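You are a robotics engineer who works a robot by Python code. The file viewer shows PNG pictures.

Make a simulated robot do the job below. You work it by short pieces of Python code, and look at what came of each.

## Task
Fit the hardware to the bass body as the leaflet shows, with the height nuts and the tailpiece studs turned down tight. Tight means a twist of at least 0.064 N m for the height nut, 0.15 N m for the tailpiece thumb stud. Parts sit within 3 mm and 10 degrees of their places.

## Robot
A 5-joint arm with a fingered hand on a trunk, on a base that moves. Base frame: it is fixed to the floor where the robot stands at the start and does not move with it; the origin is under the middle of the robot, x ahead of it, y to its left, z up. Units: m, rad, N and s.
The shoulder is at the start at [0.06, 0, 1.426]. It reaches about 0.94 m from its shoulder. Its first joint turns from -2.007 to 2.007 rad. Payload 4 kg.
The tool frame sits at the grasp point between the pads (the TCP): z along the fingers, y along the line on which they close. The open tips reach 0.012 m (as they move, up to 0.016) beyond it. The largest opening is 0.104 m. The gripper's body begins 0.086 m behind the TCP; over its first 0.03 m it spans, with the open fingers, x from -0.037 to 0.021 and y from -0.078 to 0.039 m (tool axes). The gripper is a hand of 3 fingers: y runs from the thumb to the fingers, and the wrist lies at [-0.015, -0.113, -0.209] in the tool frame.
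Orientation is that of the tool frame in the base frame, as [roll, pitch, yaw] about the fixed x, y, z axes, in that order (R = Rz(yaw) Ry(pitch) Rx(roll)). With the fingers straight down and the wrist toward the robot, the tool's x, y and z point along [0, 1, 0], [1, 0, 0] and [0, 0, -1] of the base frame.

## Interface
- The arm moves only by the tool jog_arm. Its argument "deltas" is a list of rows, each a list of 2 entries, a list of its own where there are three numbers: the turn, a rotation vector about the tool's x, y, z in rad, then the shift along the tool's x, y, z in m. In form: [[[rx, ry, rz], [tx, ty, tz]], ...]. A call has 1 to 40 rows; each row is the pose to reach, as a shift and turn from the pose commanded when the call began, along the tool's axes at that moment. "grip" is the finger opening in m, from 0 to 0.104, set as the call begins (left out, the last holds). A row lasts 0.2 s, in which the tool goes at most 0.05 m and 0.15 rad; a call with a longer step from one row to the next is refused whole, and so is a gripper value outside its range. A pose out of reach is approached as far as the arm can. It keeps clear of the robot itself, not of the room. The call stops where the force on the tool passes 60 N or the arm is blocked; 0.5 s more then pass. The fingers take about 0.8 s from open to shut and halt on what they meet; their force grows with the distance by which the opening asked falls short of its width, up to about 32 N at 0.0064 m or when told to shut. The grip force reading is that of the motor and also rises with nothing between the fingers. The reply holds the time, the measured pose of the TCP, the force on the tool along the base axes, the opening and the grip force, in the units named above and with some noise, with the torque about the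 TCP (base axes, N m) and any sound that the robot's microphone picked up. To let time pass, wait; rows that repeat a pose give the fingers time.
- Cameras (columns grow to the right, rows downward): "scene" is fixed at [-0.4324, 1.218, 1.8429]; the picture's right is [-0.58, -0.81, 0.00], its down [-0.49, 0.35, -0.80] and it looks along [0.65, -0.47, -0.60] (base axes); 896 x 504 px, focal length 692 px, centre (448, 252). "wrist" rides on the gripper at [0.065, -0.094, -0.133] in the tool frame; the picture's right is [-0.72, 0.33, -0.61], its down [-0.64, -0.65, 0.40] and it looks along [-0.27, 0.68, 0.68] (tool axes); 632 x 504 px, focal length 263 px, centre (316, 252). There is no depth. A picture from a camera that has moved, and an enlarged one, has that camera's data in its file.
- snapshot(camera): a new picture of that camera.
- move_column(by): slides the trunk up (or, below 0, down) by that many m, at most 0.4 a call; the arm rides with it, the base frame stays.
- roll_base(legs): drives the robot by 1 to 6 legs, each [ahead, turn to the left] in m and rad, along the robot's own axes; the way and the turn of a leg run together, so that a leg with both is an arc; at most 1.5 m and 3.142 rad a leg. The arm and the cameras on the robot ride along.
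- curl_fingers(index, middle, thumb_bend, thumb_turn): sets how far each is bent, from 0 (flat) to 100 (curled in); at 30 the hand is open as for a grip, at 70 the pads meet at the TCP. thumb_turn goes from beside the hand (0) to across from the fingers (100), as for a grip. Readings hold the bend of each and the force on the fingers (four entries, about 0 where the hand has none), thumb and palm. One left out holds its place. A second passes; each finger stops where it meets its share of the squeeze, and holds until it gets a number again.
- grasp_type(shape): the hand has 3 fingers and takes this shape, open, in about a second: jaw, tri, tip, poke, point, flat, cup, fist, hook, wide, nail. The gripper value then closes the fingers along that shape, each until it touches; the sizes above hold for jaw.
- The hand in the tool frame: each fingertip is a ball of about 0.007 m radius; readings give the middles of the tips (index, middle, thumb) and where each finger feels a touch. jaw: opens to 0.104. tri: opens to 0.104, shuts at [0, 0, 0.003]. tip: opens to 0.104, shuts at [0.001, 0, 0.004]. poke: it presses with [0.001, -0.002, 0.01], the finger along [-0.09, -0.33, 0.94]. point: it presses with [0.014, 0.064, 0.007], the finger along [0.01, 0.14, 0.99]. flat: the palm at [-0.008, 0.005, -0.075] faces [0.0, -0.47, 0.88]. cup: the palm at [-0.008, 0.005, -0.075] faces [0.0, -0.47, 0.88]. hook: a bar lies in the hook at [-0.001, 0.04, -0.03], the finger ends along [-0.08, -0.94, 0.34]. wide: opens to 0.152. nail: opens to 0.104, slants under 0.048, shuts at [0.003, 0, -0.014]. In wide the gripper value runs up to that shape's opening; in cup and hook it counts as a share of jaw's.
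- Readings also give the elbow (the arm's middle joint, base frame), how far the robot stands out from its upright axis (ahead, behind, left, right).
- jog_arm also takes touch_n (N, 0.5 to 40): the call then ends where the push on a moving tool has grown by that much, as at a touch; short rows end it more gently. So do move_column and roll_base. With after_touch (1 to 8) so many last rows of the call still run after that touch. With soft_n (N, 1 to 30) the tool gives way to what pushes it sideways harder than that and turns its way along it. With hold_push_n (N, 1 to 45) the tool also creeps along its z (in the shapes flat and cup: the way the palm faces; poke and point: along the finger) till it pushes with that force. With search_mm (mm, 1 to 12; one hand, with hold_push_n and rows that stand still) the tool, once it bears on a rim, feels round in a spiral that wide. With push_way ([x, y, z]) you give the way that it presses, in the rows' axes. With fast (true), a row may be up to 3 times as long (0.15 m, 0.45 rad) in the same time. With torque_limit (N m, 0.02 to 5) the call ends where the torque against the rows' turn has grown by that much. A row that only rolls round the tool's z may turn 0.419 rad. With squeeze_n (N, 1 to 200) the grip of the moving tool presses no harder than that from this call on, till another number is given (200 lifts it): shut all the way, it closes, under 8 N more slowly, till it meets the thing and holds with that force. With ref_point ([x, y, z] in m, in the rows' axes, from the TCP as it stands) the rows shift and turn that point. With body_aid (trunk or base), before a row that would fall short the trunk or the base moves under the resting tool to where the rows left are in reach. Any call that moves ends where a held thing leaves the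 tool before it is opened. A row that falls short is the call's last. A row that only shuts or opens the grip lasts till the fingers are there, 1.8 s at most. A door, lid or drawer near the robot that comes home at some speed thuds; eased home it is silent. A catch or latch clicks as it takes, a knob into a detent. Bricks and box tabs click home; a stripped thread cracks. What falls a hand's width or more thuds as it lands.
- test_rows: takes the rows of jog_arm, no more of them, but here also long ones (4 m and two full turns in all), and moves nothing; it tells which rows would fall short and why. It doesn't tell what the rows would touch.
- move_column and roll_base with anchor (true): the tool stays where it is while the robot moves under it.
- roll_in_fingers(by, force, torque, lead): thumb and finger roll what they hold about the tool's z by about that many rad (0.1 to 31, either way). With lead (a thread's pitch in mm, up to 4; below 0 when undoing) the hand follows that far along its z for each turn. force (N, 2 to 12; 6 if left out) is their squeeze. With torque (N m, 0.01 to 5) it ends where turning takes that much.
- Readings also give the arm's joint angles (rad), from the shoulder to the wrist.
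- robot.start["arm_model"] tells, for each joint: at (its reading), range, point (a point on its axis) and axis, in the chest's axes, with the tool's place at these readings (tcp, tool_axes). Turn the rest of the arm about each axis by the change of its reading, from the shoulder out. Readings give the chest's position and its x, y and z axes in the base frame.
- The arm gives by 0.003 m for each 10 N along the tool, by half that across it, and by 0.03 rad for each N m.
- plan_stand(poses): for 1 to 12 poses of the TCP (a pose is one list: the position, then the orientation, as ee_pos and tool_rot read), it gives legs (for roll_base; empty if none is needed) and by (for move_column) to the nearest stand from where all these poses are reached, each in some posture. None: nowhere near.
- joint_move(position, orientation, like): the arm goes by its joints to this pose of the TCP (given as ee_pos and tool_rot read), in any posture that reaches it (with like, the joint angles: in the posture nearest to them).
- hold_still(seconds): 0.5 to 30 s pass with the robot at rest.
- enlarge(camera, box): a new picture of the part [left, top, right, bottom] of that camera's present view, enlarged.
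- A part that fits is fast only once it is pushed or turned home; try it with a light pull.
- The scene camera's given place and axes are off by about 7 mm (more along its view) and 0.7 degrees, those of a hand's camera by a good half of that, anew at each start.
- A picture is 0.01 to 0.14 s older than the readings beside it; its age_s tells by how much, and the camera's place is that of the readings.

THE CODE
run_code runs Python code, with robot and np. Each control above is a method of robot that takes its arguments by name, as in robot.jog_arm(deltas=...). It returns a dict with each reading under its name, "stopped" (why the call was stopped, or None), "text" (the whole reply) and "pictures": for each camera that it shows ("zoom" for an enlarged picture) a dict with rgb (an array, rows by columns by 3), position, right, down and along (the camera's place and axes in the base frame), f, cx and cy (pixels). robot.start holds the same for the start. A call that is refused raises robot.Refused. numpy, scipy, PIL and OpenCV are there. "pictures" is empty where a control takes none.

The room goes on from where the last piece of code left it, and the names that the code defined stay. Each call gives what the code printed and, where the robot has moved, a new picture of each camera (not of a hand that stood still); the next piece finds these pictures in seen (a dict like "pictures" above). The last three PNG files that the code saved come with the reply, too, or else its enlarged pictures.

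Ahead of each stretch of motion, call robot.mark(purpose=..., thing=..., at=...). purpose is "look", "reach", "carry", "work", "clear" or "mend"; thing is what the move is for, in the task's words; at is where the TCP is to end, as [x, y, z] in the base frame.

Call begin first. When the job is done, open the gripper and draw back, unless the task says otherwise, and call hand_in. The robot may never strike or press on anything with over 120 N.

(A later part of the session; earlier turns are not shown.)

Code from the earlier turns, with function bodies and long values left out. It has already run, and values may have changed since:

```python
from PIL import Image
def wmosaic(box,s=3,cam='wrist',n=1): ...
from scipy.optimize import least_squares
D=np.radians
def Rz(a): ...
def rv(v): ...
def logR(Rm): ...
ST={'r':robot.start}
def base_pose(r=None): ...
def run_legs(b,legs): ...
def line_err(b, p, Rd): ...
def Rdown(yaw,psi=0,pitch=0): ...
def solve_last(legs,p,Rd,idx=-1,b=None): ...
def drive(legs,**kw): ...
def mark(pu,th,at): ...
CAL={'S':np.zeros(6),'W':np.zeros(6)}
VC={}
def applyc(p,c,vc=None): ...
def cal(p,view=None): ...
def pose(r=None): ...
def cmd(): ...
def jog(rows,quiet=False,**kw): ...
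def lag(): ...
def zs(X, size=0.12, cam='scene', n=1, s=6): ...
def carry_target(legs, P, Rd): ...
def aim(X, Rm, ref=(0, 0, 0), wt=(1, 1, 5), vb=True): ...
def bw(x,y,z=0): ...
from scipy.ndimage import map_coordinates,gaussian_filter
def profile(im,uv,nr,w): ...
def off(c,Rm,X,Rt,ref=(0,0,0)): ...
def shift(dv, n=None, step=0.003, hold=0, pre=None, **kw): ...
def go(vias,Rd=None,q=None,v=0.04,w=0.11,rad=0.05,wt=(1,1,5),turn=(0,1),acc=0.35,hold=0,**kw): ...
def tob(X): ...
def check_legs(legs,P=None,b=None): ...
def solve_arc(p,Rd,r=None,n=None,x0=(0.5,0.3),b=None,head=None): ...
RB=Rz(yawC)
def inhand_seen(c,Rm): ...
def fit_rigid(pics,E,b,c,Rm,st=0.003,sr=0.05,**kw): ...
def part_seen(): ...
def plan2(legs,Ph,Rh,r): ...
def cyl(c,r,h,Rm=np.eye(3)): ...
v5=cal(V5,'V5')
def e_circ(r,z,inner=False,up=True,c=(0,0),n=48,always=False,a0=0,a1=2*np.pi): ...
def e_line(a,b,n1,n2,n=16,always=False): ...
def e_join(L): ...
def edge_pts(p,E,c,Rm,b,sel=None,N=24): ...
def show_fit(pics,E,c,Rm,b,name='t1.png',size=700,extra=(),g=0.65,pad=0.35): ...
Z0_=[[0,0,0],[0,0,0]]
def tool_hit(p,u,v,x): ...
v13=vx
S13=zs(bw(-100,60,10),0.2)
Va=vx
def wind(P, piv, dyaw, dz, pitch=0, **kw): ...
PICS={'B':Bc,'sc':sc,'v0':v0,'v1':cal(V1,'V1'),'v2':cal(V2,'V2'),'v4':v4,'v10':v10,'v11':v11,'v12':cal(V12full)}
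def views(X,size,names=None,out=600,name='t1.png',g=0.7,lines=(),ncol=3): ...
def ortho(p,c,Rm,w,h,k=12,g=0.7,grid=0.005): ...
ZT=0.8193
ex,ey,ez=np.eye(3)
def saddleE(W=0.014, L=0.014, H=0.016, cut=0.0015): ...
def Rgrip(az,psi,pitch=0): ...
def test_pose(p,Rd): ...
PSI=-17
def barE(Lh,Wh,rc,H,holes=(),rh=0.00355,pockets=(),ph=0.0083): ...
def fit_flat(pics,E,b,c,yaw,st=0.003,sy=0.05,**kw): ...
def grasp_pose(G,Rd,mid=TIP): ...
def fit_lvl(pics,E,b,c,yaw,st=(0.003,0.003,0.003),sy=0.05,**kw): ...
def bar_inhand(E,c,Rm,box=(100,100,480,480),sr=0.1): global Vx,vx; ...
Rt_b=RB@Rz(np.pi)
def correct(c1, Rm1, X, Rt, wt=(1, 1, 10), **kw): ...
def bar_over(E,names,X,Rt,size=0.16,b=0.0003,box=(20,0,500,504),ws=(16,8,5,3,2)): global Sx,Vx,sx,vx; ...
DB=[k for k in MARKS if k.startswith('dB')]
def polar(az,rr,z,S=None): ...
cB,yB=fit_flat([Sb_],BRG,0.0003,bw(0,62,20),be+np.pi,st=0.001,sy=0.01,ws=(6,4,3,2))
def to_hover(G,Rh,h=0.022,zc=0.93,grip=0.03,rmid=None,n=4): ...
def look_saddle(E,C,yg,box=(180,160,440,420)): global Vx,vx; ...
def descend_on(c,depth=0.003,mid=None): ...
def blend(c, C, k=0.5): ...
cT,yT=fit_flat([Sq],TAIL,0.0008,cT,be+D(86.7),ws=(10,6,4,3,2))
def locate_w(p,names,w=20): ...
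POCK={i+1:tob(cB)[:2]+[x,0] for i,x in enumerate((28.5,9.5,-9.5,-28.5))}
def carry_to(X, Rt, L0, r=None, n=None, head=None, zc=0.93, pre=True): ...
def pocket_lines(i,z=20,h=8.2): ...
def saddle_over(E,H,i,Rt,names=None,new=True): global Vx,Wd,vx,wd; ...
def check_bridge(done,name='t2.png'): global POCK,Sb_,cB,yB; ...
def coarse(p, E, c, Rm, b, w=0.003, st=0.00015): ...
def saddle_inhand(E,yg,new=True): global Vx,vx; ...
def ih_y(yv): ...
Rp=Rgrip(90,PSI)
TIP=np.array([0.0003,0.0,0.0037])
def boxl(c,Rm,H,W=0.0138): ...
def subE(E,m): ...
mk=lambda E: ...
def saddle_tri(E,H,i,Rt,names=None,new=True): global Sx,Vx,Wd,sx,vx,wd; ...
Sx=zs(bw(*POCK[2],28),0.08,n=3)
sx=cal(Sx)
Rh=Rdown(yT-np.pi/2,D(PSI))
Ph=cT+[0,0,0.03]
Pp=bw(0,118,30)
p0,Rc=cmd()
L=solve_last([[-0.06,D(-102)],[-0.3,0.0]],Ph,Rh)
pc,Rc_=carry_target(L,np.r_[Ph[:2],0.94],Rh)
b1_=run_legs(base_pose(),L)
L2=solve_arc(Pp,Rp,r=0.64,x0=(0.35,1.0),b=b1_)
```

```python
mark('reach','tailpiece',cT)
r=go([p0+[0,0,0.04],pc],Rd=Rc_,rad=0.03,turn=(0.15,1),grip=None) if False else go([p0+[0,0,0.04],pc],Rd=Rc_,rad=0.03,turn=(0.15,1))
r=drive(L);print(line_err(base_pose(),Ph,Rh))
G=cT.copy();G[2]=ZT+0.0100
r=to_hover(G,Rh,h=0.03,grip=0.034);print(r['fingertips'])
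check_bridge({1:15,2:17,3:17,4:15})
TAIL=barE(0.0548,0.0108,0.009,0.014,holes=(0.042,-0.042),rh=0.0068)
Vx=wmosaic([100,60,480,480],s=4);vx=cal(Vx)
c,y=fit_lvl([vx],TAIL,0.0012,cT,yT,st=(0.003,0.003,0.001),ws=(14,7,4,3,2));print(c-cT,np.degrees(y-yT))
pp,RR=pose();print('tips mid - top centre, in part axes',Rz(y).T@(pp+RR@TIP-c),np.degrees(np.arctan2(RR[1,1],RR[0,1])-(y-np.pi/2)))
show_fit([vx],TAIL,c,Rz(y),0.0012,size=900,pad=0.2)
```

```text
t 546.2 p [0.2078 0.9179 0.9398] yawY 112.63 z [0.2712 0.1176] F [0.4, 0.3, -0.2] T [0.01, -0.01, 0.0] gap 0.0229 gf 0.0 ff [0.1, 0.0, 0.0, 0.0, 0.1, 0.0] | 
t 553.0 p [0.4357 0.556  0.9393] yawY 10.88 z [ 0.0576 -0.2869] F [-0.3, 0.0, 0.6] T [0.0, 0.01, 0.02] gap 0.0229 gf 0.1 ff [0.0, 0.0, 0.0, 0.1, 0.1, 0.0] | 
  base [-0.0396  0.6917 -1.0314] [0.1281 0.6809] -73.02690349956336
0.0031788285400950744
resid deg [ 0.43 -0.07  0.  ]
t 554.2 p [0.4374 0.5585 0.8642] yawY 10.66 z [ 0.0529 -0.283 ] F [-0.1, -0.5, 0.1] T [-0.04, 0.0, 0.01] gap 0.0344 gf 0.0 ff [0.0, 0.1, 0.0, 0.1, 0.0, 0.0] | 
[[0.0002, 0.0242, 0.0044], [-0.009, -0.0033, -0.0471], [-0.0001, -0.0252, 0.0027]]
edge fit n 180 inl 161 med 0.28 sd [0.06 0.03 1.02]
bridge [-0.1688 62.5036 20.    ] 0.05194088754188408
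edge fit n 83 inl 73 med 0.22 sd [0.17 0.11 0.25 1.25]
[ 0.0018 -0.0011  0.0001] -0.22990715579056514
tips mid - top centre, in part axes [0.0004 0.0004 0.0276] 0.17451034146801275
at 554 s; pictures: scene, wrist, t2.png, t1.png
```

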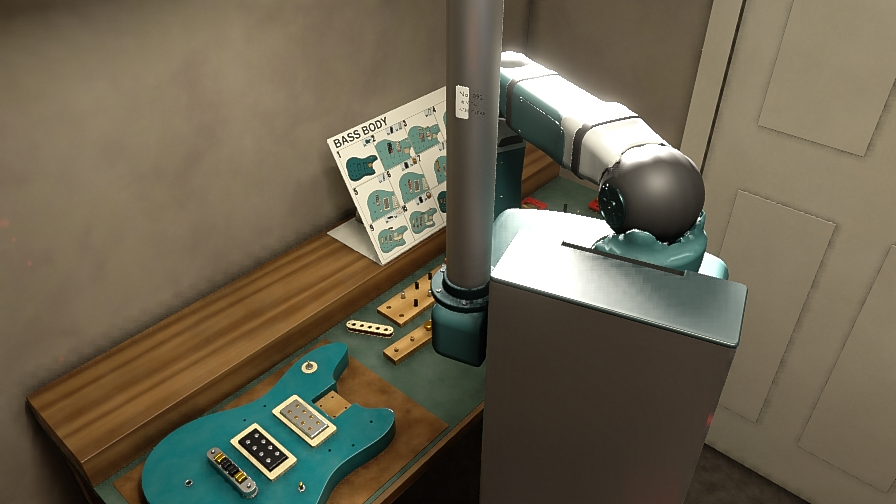

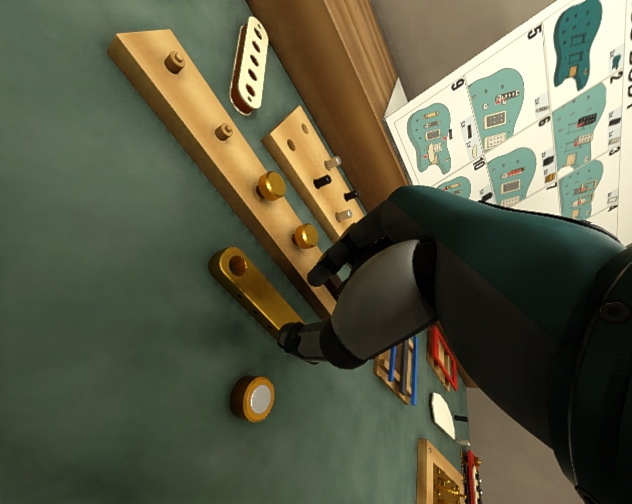

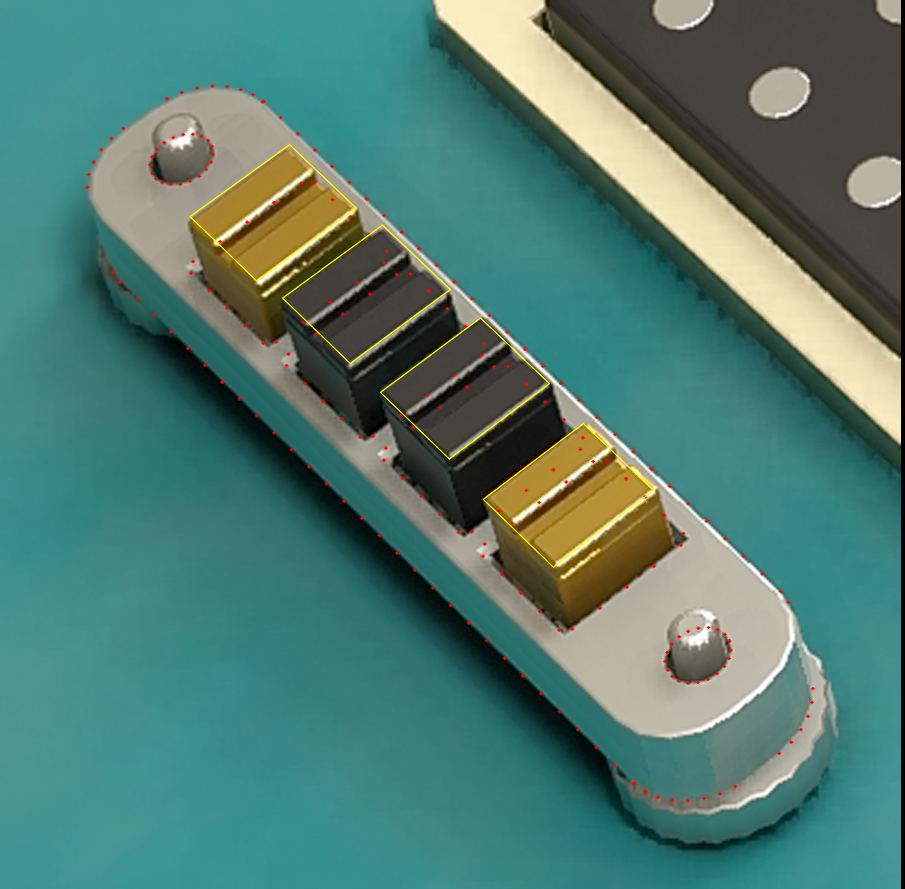

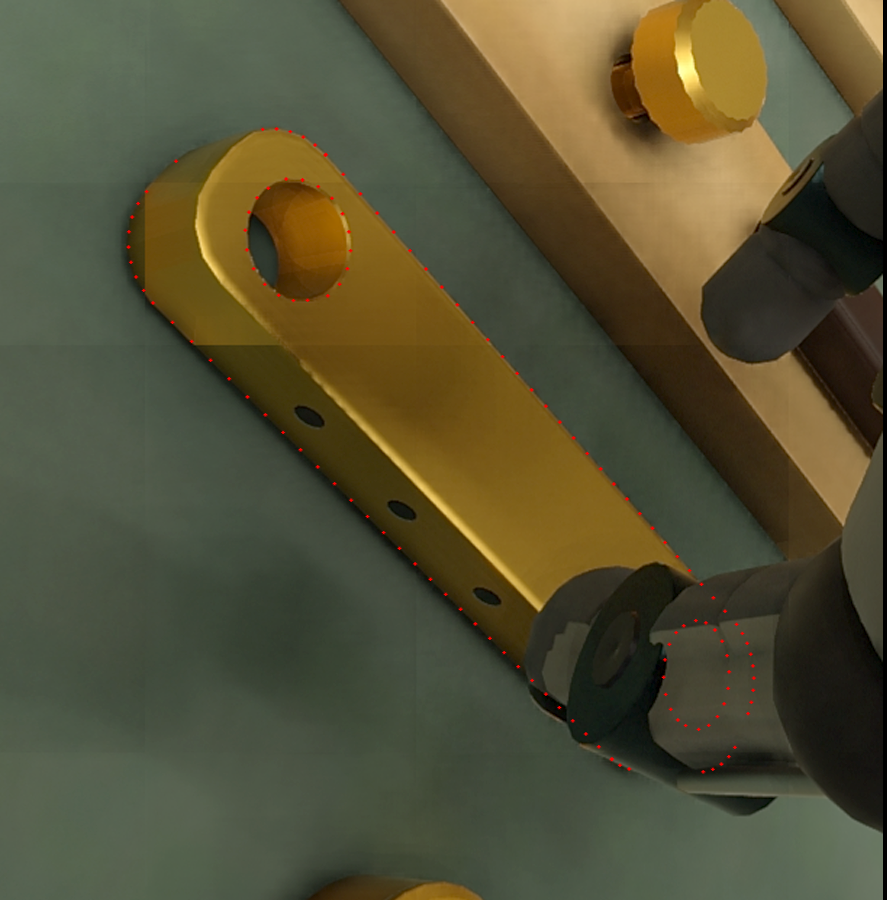

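```python
r=descend_on(c,depth=0.0033);print(r['fingertips'])
r=jog([Z0_]*4,grip=0.0,squeeze_n=13);print(r['fingertips'])
mark('carry','tailpiece',bw(0,118,14))
r=shift([0,0,0.025],n=4)
def bar_inhand(E,c,Rm,b,box=(100,100,480,480),sr=0.03):
    global Vx,vx
    Vx=wmosaic(list(box),s=4);vx=cal(Vx);VC['now']=np.zeros(6);c=coarse(vx,E,c,Rm,b,w=0.004,st=0.00025)
    c,Rm=fit_rigid([vx],E,b,c,Rm,st=0.002,sr=sr,ws=(10,7,4,3,2));inhand_seen(c,Rm);print('tilt deg',np.degrees(Rm[2,:2]))
    show_fit([vx],E,c,Rm,b,size=900,pad=0.1);return c,Rm
c1,Rm1=bar_inhand(TAIL,c+[0,0,0.025],Rz(y),0.0012)
```

```text
descend [  0.48  -0.31 -30.86]
t 555.6 p [0.44   0.5586 0.8331] yawY 10.69 z [ 0.0549 -0.2826] F [0.4, -0.2, 0.6] T [-0.01, -0.02, -0.01] gap 0.0344 gf 0.1 ff [0.8, 0.1, 0.0, 0.0, 0.1, 0.0] | touch: [[-0.0001, 0.0356, -0.0138], -, -]
[[0.0002, 0.0242, 0.0044], [-0.009, -0.0033, -0.0471], [-0.0001, -0.0252, 0.0027]]
t 557.1 p [0.4399 0.5587 0.8331] yawY 10.69 z [ 0.0549 -0.2826] F [-0.6, 0.2, -0.5] T [0.03, -0.03, 0.0] gap 0.0181 gf 12.7 ff [11.5, 0.0, 0.1, 0.0, 11.2, 0.1] | mean force: [-0.23, -0.26, 0.24] / touch: [[0.0009, 0.0093, 0.0043], -, [0.0001, -0.0122, 0.0019]]
[[0.0013, 0.0159, 0.0041], [-0.0089, -0.0034, -0.0518], [0.0006, -0.0166, 0.0035]]
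t 558.4 p [0.4386 0.559  0.8578] yawY 10.69 z [ 0.0549 -0.2826] F [-0.2, 0.4, -2.1] T [0.01, 0.0, 0.04] gap 0.0180 gf 13.0 ff [11.0, 0.1, 0.0, 0.1, 11.0, 0.1] | touch: [[0.0015, 0.0105, 0.004], -, [0.0002, -0.0118, 0.0031]]
edge fit n 73 inl 69 med 0.23 sd [0.19 0.11 0.24 4.38 7.94 3.37]
in hand (seen) mm [-1.23 -0.18 -0.82] [-11.69  15.44 -89.91] lag mm [-0.26 -0.06  0.28]
tilt deg [0.5571 2.5066]
at 558 s; pictures: scene, wrist, t1.png
```

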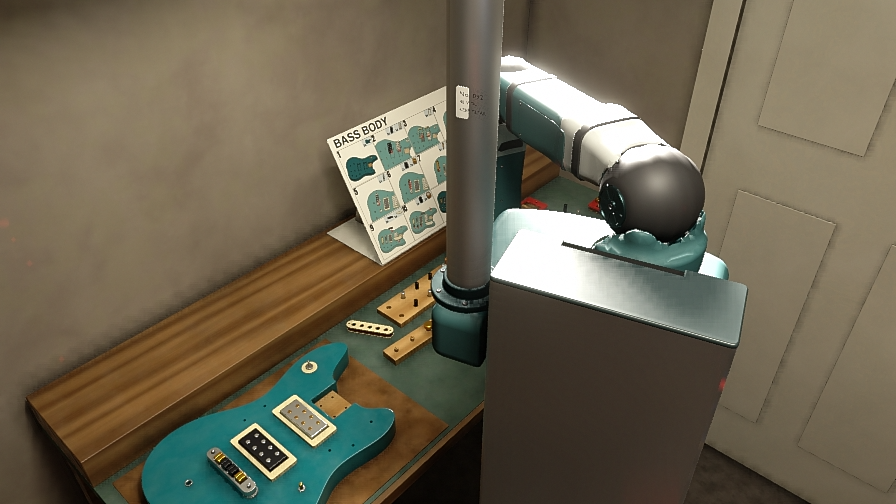

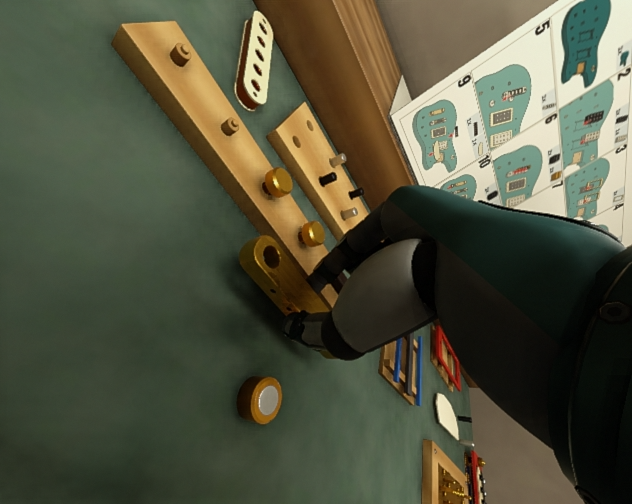

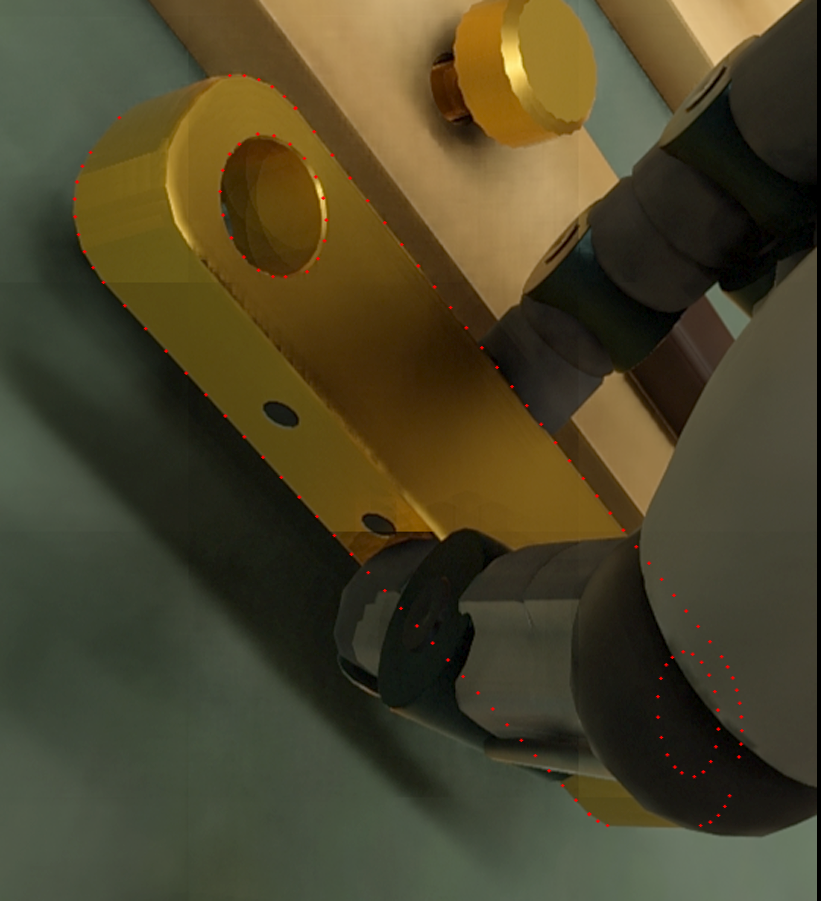

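```python
XT=bw(0.05,118,14);t,Q=ST['ih'];Rp_=Rt_b@Q.T;print(np.degrees(logR(Rp_@Rp.T)))
p0,Rc=cmd();r=go([np.r_[p0[:2],0.935]],v=0.03)
L2=solve_arc(XT+[0,0,0.01],Rp_,r=0.635,x0=(0.29,0.85));check_legs(L2,pose()[0])
r=drive(L2);print(line_err(base_pose(),XT,Rp_))
p,q=aim(XT+[0,0,0.008],Rt_b,wt=(1,1,10))
r=go([np.r_[p[:2],0.935],p],q=q,rad=0.015)
bush=cyl(bw(42.1,118,2.4),0.006,0.0024)+cyl(bw(-42,118,2.4),0.006,0.0024)
c1,Rm1=bar_over(TAIL,DB+['nutN'],XT,Rt_b,b=0.0012)
show_fit([vx,sx],TAIL,c1,Rm1,0.0012,extra=bush,size=950,pad=0.08)
```

```text
[ 2.4379  0.3424 -0.3368]
t 559.8 p [0.4397 0.5593 0.9368] yawY 10.87 z [ 0.0555 -0.2815] F [-0.2, 0.1, -2.1] T [0.0, 0.03, 0.01] gap 0.0180 gf 12.5 ff [11.0, 0.0, 0.0, 0.0, 11.1, 0.1] | touch: [[0.001, 0.0103, 0.0035], -, [-0.0004, -0.0132, 0.0033]]
legs [[0.29, 0.908]] [-0. -0.]
base nl [0.3197 0.4768] head -21.0 r 0.635 q1 90.0
  clear {'legL': 0.234, 'legR': 0.385, 'wall': 0.517, 'edge': 0.097, 'stool': 0.476}
  hand nl [[0.56, 0.44], [0.63, 0.47], [0.7, 0.53], [0.75, 0.59], [0.78, 0.67]]
t 562.7 p [0.5894 0.8414 0.9362] yawY 63.31 z [ 0.2583 -0.1272] F [-0.5, -0.8, -1.2] T [0.04, -0.03, -0.02] gap 0.0177 gf 13.2 ff [10.9, 0.0, 0.0, 0.1, 10.9, 0.0] | touch: [[0.0013, 0.0112, 0.004], -, [-0.0002, -0.0111, 0.003]]
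  base [ 0.1923  0.542  -0.1133] [0.3171 0.4798] -20.425643499477054
-0.0034155547311879725
aim [0.3321 1.1625 0.8852] resid deg [-0.02 -0.19 -0.  ]
t 566.0 p [0.3304 1.1643 0.8853] yawY 103.89 z [0.2821 0.1069] F [-0.4, 0.0, -1.7] T [-0.01, 0.03, 0.02] gap 0.0176 gf 12.8 ff [10.8, 0.0, 0.1, 0.0, 10.9, 0.0] | touch: [[0.0011, 0.0111, 0.0042], -, [0.0001, -0.0111, 0.0035]]
  miss dB00
  miss dB01
  miss dB10
  miss dB11
  miss dB20
  miss dB21
  miss dB30
  miss dB31
  miss nutN
Traceback (most recent call last):
  File "code176", line 8, in <module>
    c1,Rm1=bar_over(TAIL,DB+['nutN'],XT,Rt_b,b=0.0012)
           ~~~~~~~~^^^^^^^^^^^^^^^^^^^^^^^^^^^^^^^^^^^
  File "code137", line 15, in bar_over
    Vx=wmosaic(list(box),s=4);Sx=zs(X,size,n=2);vx=locate(Vx,names);sx=cal(Sx)
                                                   ~~~~~~^^^^^^^^^^
  File "code39", line 18, in locate
    s=least_squares(res,np.zeros(6),x_scale=0.001,loss='cauchy',f_scale=2)
  File "code39", line 17, in res
    q=applyc(p,CAL['W'],x);return np.r_[np.concatenate([proj(q,X)-uv for X,uv in O])/0.8,x[:3]/0.0008,x[3:]/0.001]
                                        ~~~~~~~~~~~~~~^^^^^^^^^^^^^^^^^^^^^^^^^^^^^^
ValueError: need at least one array to concatenate
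at 566 s; pictures: scene, wrist, 2519_zoom.png, 2521_zoom.png, 2522_zoom.png
```

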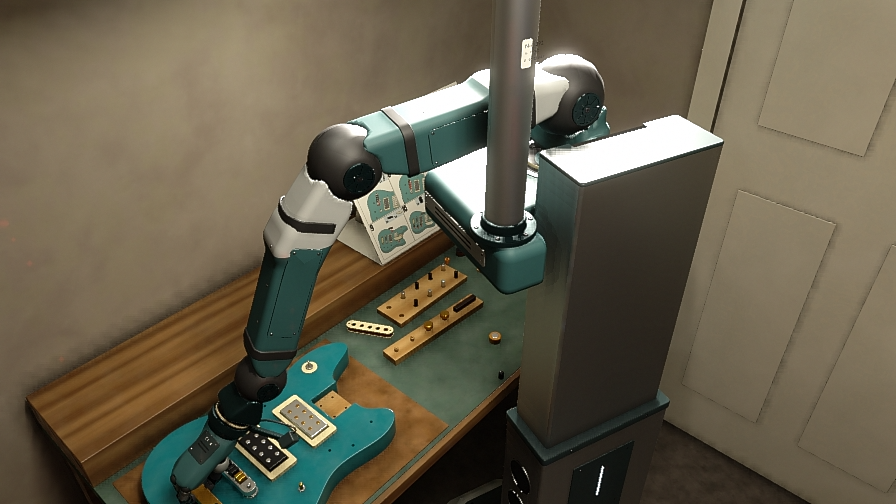

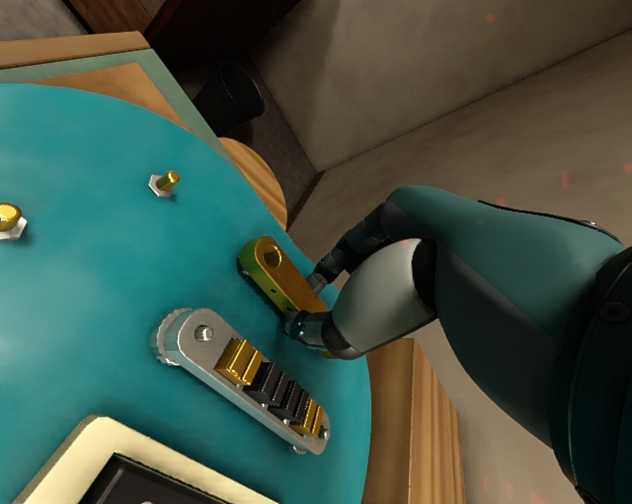

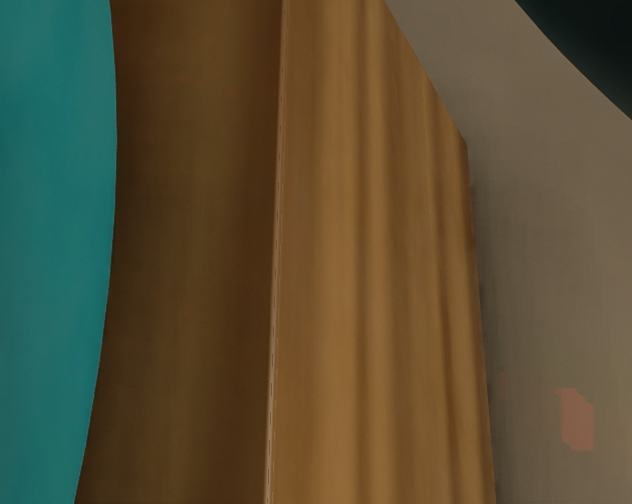

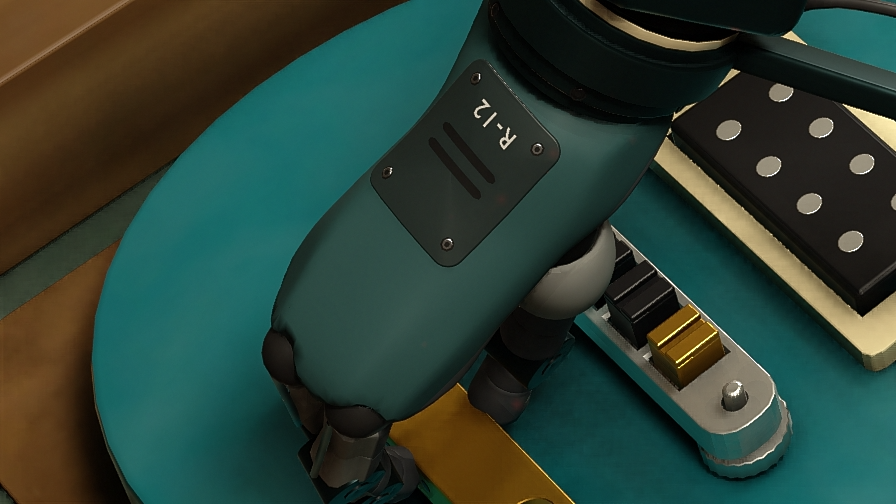

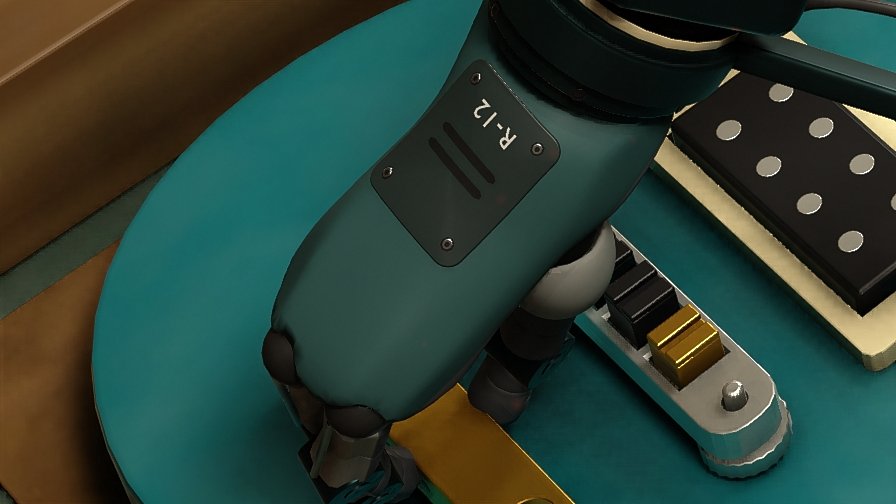

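```python
SH={1:(-104,2),2:(-120,57),3:(-104,112)}
PICS['v13']=v13;PICS['Va']=Va;PICS['v5']=v5;PICS['S13']=cal(S13);PICS['vx']=cal(Vx)
rows=[]
for k,(x_,y_) in SH.items():
    ims=[ortho(PICS[n],bw(x_,y_,14),RB,0.03,0.03,k=14,grid=0.005) for n in('v13','Va','v5','vx')]
    rows.append(np.hstack(ims))
Image.fromarray(np.vstack(rows)).save('t1.png')
```

```text
at 566 s; pictures: t1.png
```

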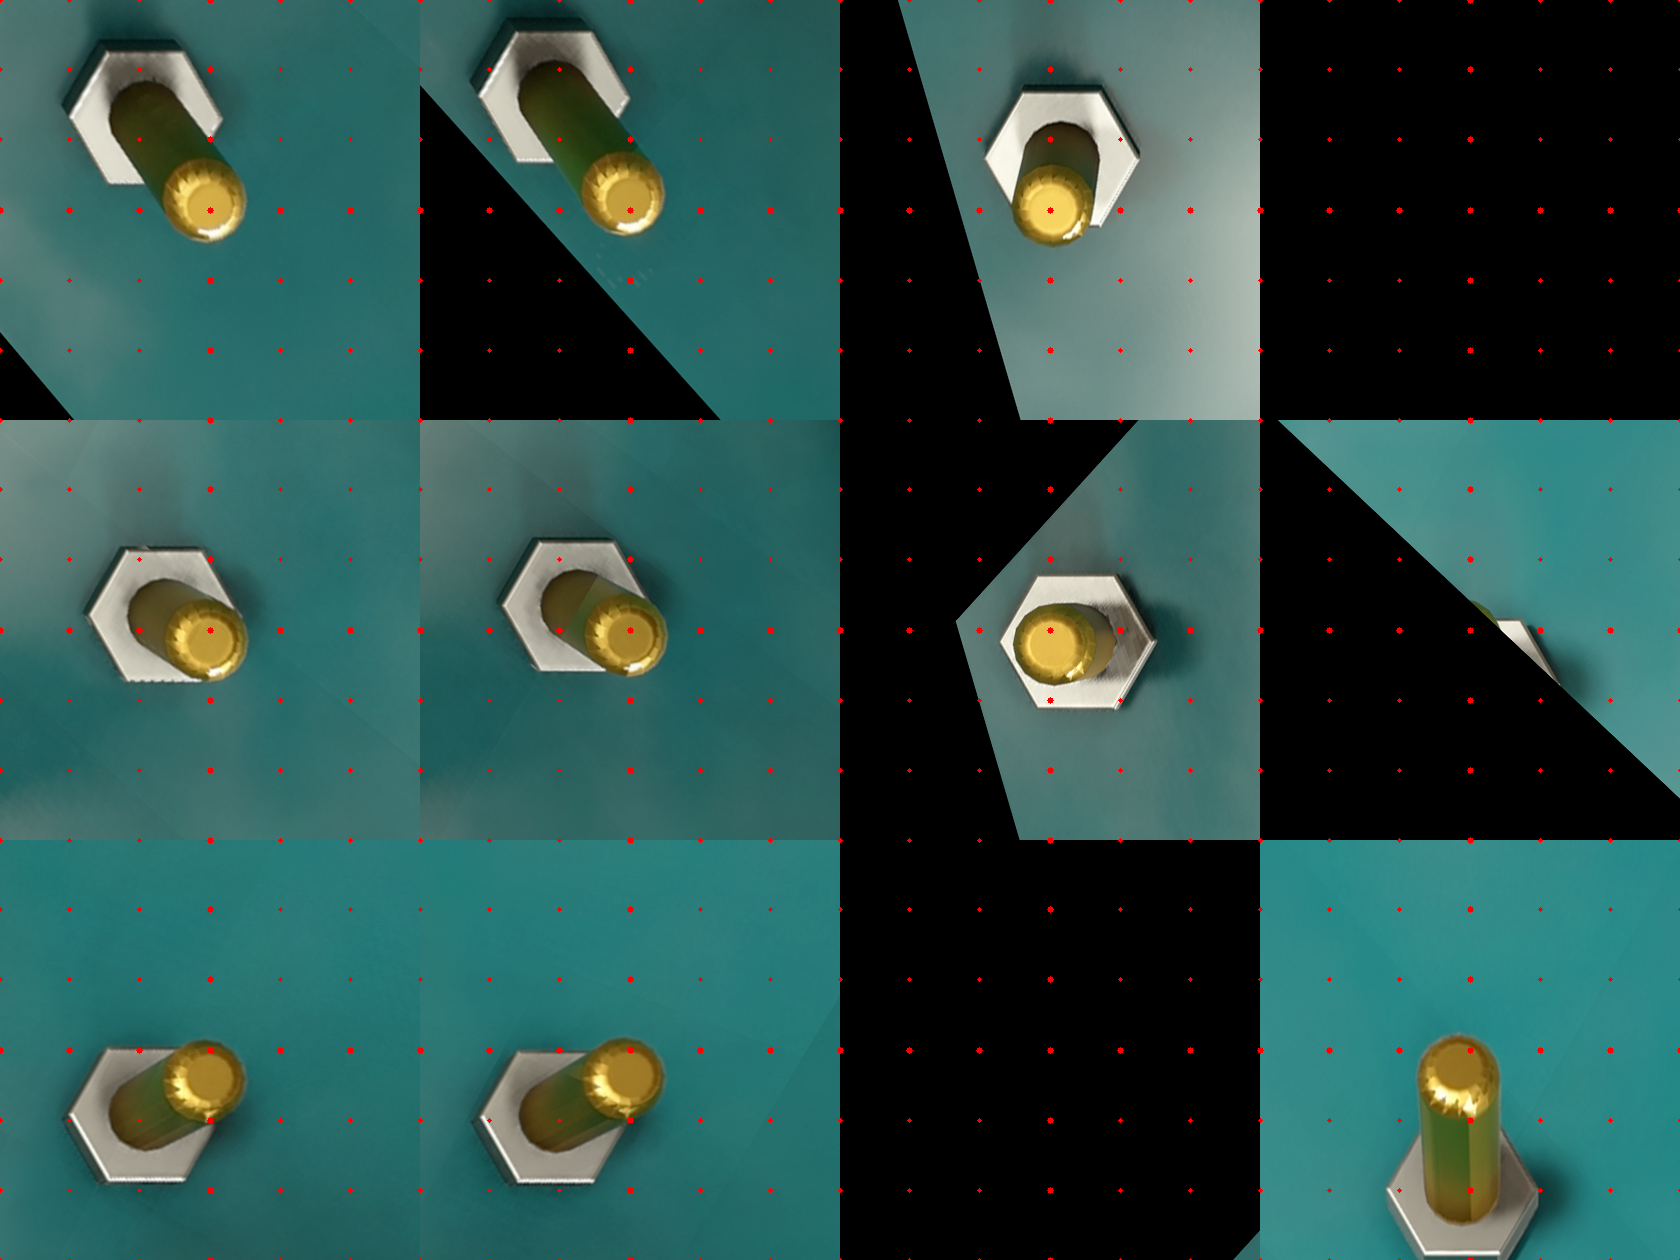

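```python
SH={1:(-104.0,2.3),2:(-120.1,56.1),3:(-104.1,110.2)}
BRG2=barE(0.059,0.011,0.009,0.012,holes=(0.05,-0.05))
def hexE(r=0.0057,z=0.002):
    V=[np.array([r*np.cos(a),r*np.sin(a),z]) for a in np.arange(7)*np.pi/3];return e_join([e_line(V[i]*[1,1,1]*0.85+V[i+1]*0.15,V[i]*0.15+V[i+1]*0.85,(V[i]+V[i+1])*[1,1,0]/np.linalg.norm((V[i]+V[i+1])[:2]),ez,4) for i in range(6)])
SHAFT=e_join([e_circ(0.00285,0.0132,n=24)]+[hexE()])
def locate_e(p,items,ws=(12,7,4,3,2),vb=True):
    # wrist picture placed on known edges; items (E,c,Rm,b)
    x=np.zeros(6);im=gaussian_filter((p['rgb']/255.)**0.7,(0.8,0.8,0))
    for w in ws:
        q=applyc(p,CAL['W'],x);M=[]
        for it in items:
            uv,nn,sel=edge_pts(q,*it);t,G,Gs=profile(im,uv,nn,w);i=G.argmax(1);ar=np.arange(len(i));g=G[ar,i];ii=np.clip(i,1,len(t)-2)
            a,b,c=G[ar,ii-1],G[ar,ii],G[ar,ii+1];d=t[ii]+0.5*np.clip(0.5*(a-c)/np.minimum(a-2*b+c,-1e-9),-1,1)
            ok=(g>0.012)&(i>0)&(i<len(t)-1)&(uv[:,0]>3)&(uv[:,1]>3)&(uv[:,0]<im.shape[1]-3)&(uv[:,1]<im.shape[0]-3);M.append((uv+nn*d[:,None],nn,ok,sel))
        def res(y):
            q=applyc(p,CAL['W'],y);return np.r_[np.concatenate([(((edge_pts(q,*it,sel=m[3])[0]-m[0])*m[1]).sum(1))[m[2]] for it,m in zip(items,M)]),y[:3]/0.0005,y[3:]/0.0005]
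        s=least_squares(res,x,x_scale=0.001,loss='cauchy',f_scale=max(1.0,w/4));x=s.x
    e=s.fun[:-6]
    if vb: print('  locate',np.round(x*1000,2),'n',len(e),'inl',int((abs(e)<1).sum()),'med',np.median(abs(e)).round(2))
    VC['now']=x;return applyc(p,CAL['W'],x)
def known(): return [(BRG2,cB,Rz(yB),0.0003)]+[(SHAFT,bw(*SH[k],0),RB,0.0003) for k in SH]
def tail_over(new=True):
    global Vx,Sx,vx,sx
    if new: Vx=wmosaic([0,100,440,504],s=4);Sx=zs(XT,0.14,n=2)
    vx=locate_e(Vx,known());sx=cal(Sx)
    c,Rm=part_seen();print('by hand:',end=' ');off(c,Rm,XT,Rt_b)
    c1,Rm1=fit_rigid([vx,sx],TAIL,0.0012,c,Rm,st=0.002,sr=0.02,ws=(12,8,5,3,2));print('both:',end=' ');off(c1,Rm1,XT,Rt_b)
    for s in(1,-1): print('   hole bottom',tob(c1+Rm1@np.array([s*0.042,0,-0.014])))
    show_fit([vx,sx],TAIL,c1,Rm1,0.0012,extra=bush,size=950,pad=0.08);return c1,Rm1
c1,Rm1=tail_over(False)
show_fit([vx],BRG2,cB,Rz(yB),0.0003,extra=cyl(bw(*SH[3],13.2),0.00285,0.011),size=900,pad=0.08,name='t2.png')
```

```text
locate [ 0.69  0.07 -0.11 -3.06 -0.57 -0.68] n 104 inl 88 med 0.3
by hand: off mm (body axes) [-0.66  0.23  8.95] deg [-0.5  -0.17  0.26]
edge fit n 98 inl 89 med 0.26 sd [ 0.09  0.09  0.09 14.14  4.07  1.69]
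both: off mm (body axes) [-0.    1.13  7.53] deg [ 1.5  -0.09 -0.06]
   hole bottom [-41.9284 119.5411   7.4718]
   hole bottom [ 42.0715 119.4556   7.6056]
at 566 s; pictures: t1.png, t2.png
```

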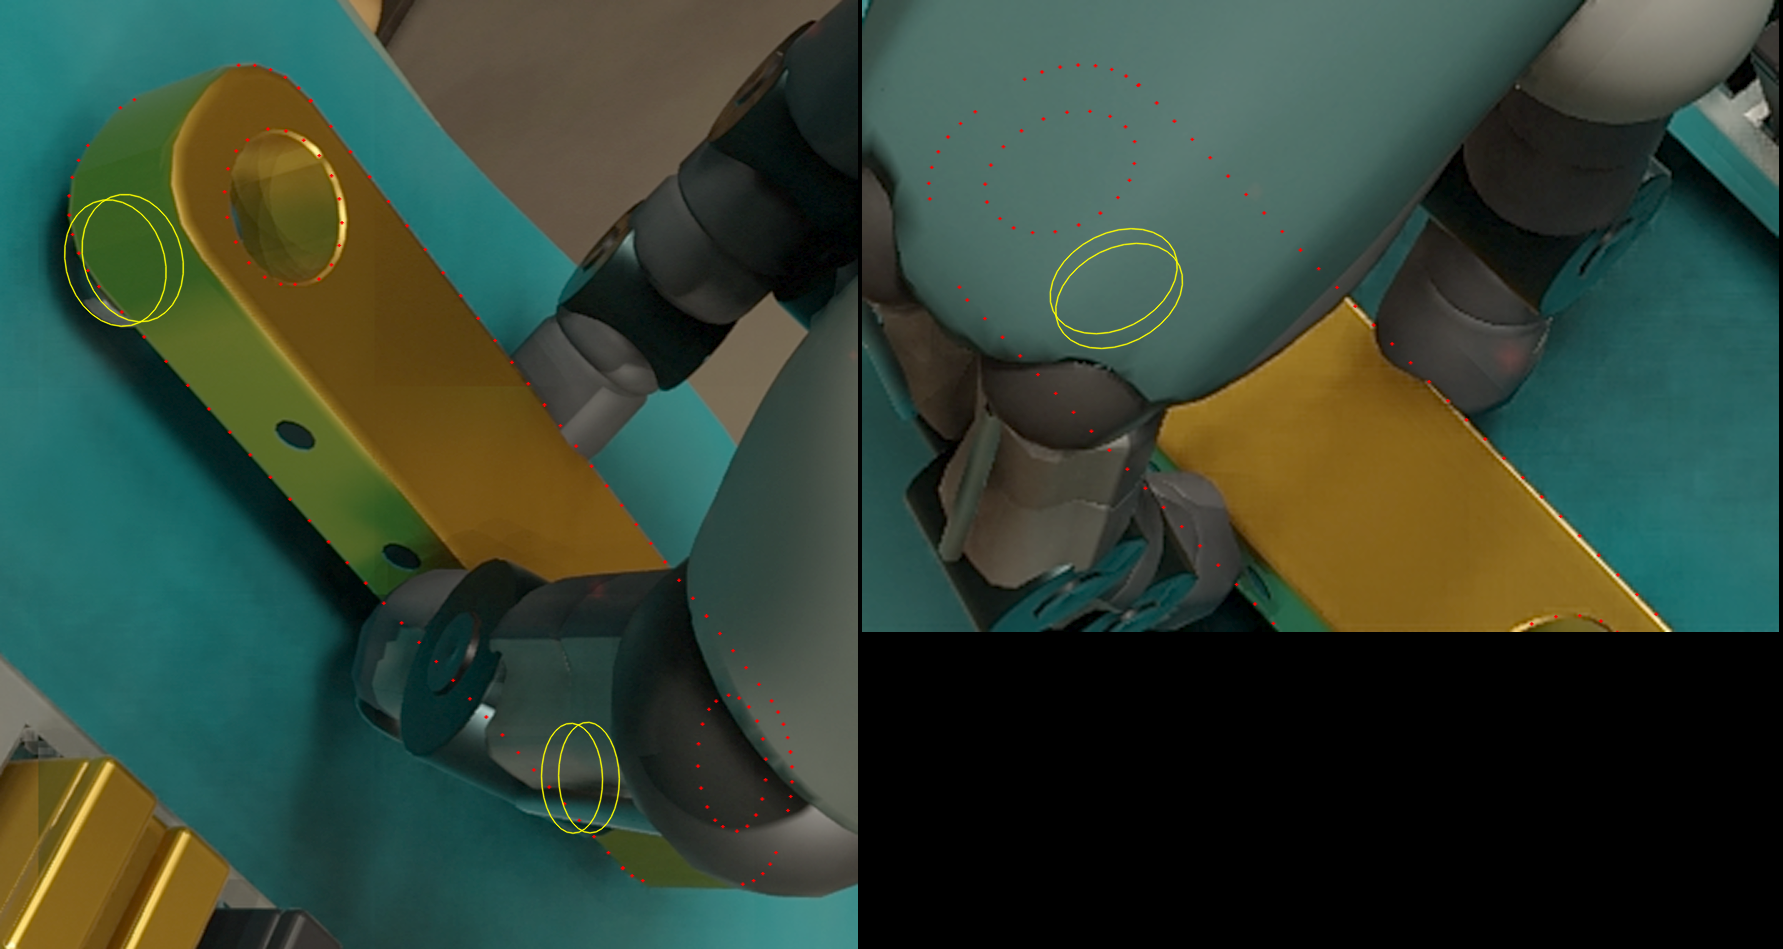

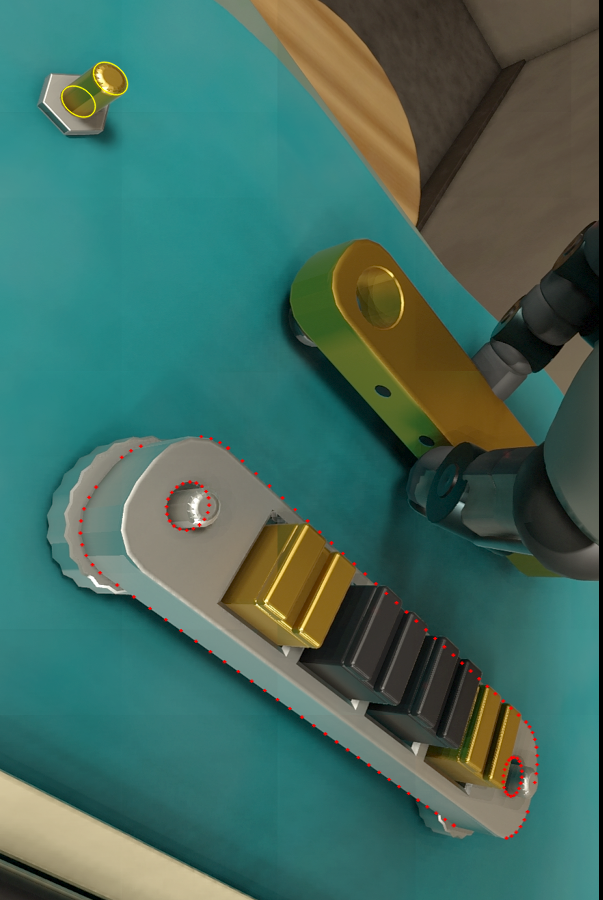

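```python
r=correct(c1,rv(RB[:,0]*D(-0.7))@Rm1,XT+RB@np.array([0,-0.0002,0.0037]),Rt_b)
c1,Rm1=tail_over()
```

```text
move mm [ 0.   -1.33 -3.82] resid deg [0.04 0.11 0.  ]
t 566.9 p [0.3336 1.1617 0.882 ] yawY 103.66 z [0.2818 0.0963] F [0.3, -0.7, -1.5] T [0.0, -0.01, 0.02] gap 0.0176 gf 13.1 ff [10.9, 0.1, 0.0, 0.0, 10.9, 0.0] | touch: [[0.0013, 0.0113, 0.0035], -, [-0.0004, -0.0113, 0.0024]]
  locate [ 0.04  0.49 -0.03 -0.03 -1.97  0.2 ] n 112 inl 97 med 0.34
by hand: off mm (body axes) [ 0.48 -1.41  2.91] deg [ 0.57  0.03 -0.22]
edge fit n 90 inl 83 med 0.21 sd [ 0.08  0.09  0.08 13.48  3.69  1.84]
both: off mm (body axes) [ 0.56 -1.41  2.92] deg [ 1.48 -0.07 -0.19]
   hole bottom [-41.3722 117.0884   2.8683]
   hole bottom [ 42.6273 116.8118   2.9738]
at 567 s; pictures: scene, wrist, t1.png
```

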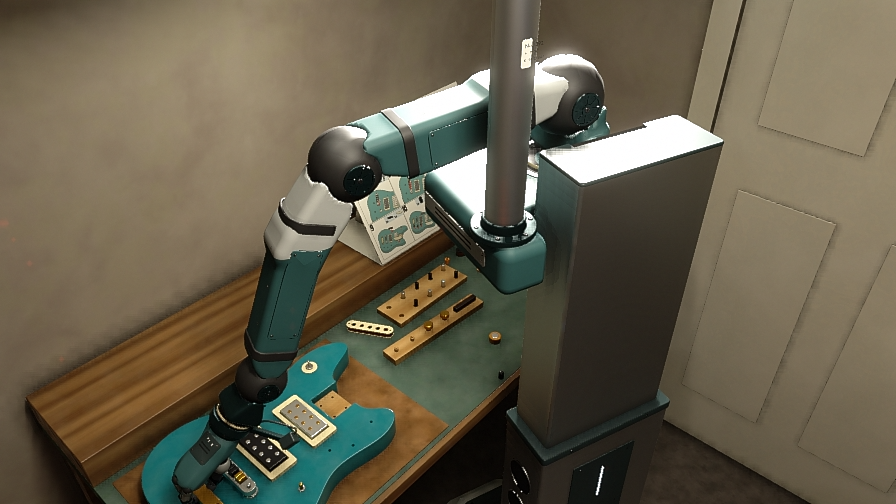

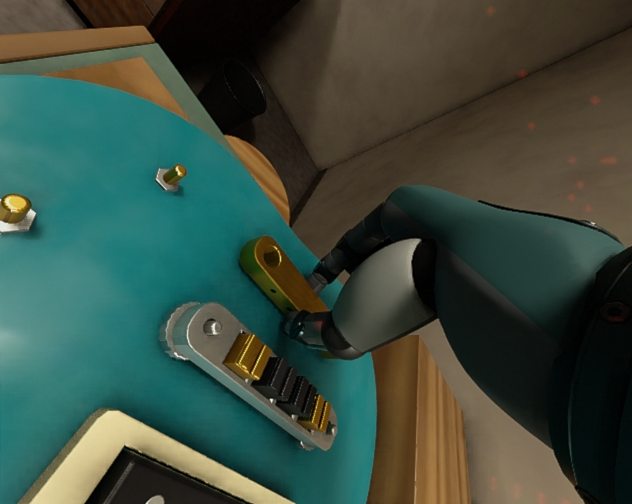

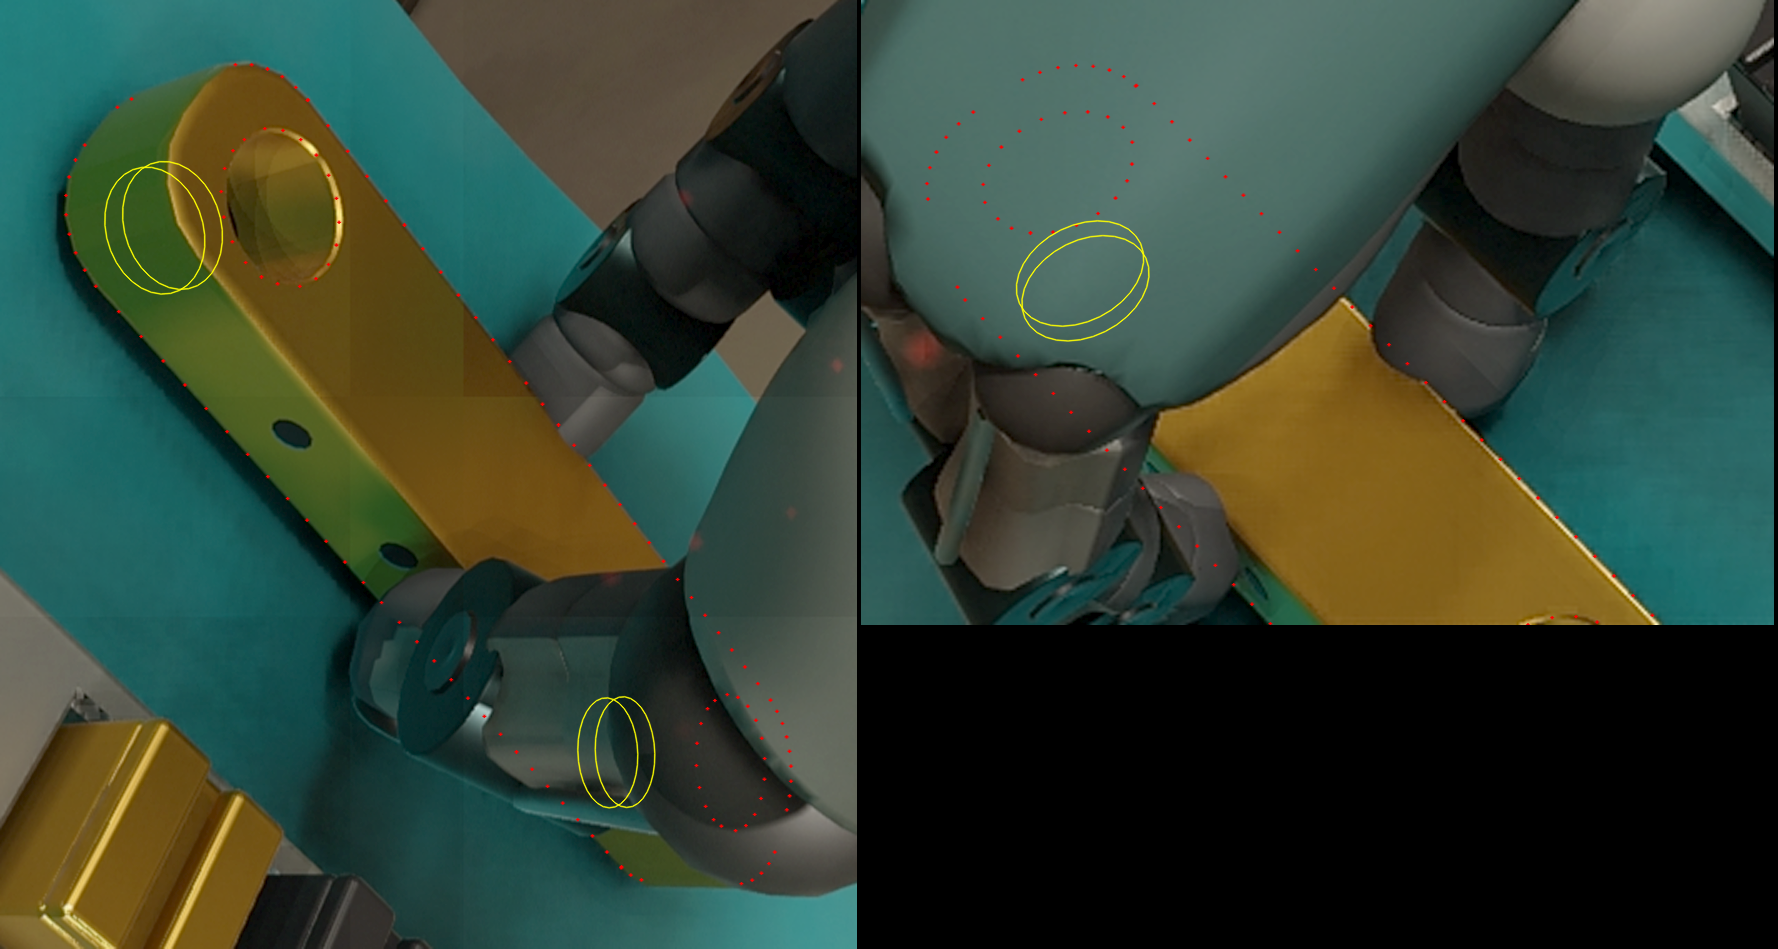

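```python
r=shift([0,0,0.0001],n=1,pre=RB@np.array([-0.00055,0.00115,0]))
c1,Rm1=tail_over()
```

```text
t 567.2 p [0.3319 1.1638 0.8817] yawY 103.66 z [0.2818 0.0963] F [-0.2, 0.3, -1.8] T [0.01, -0.01, -0.03] gap 0.0176 gf 12.8 ff [10.9, 0.0, 0.1, 0.1, 10.9, 0.0] | touch: [[0.0014, 0.0106, 0.0039], -, [0.0, -0.0109, 0.0031]]
  locate [ 1.99 -0.96  1.03 -0.13  4.75  0.07] n 104 inl 93 med 0.4
by hand: off mm (body axes) [ 0.46 -0.88  4.39] deg [ 0.56  0.4  -0.11]
edge fit n 94 inl 85 med 0.25 sd [ 0.09  0.12  0.09 17.42  4.44  2.47]
both: off mm (body axes) [ 0.68 -0.75  3.94] deg [ 3.16  0.11 -0.33]
   hole bottom [-41.2964 118.2551   4.0549]
   hole bottom [ 42.7021 117.7824   3.8776]
at 567 s; pictures: scene, wrist, t1.png
```

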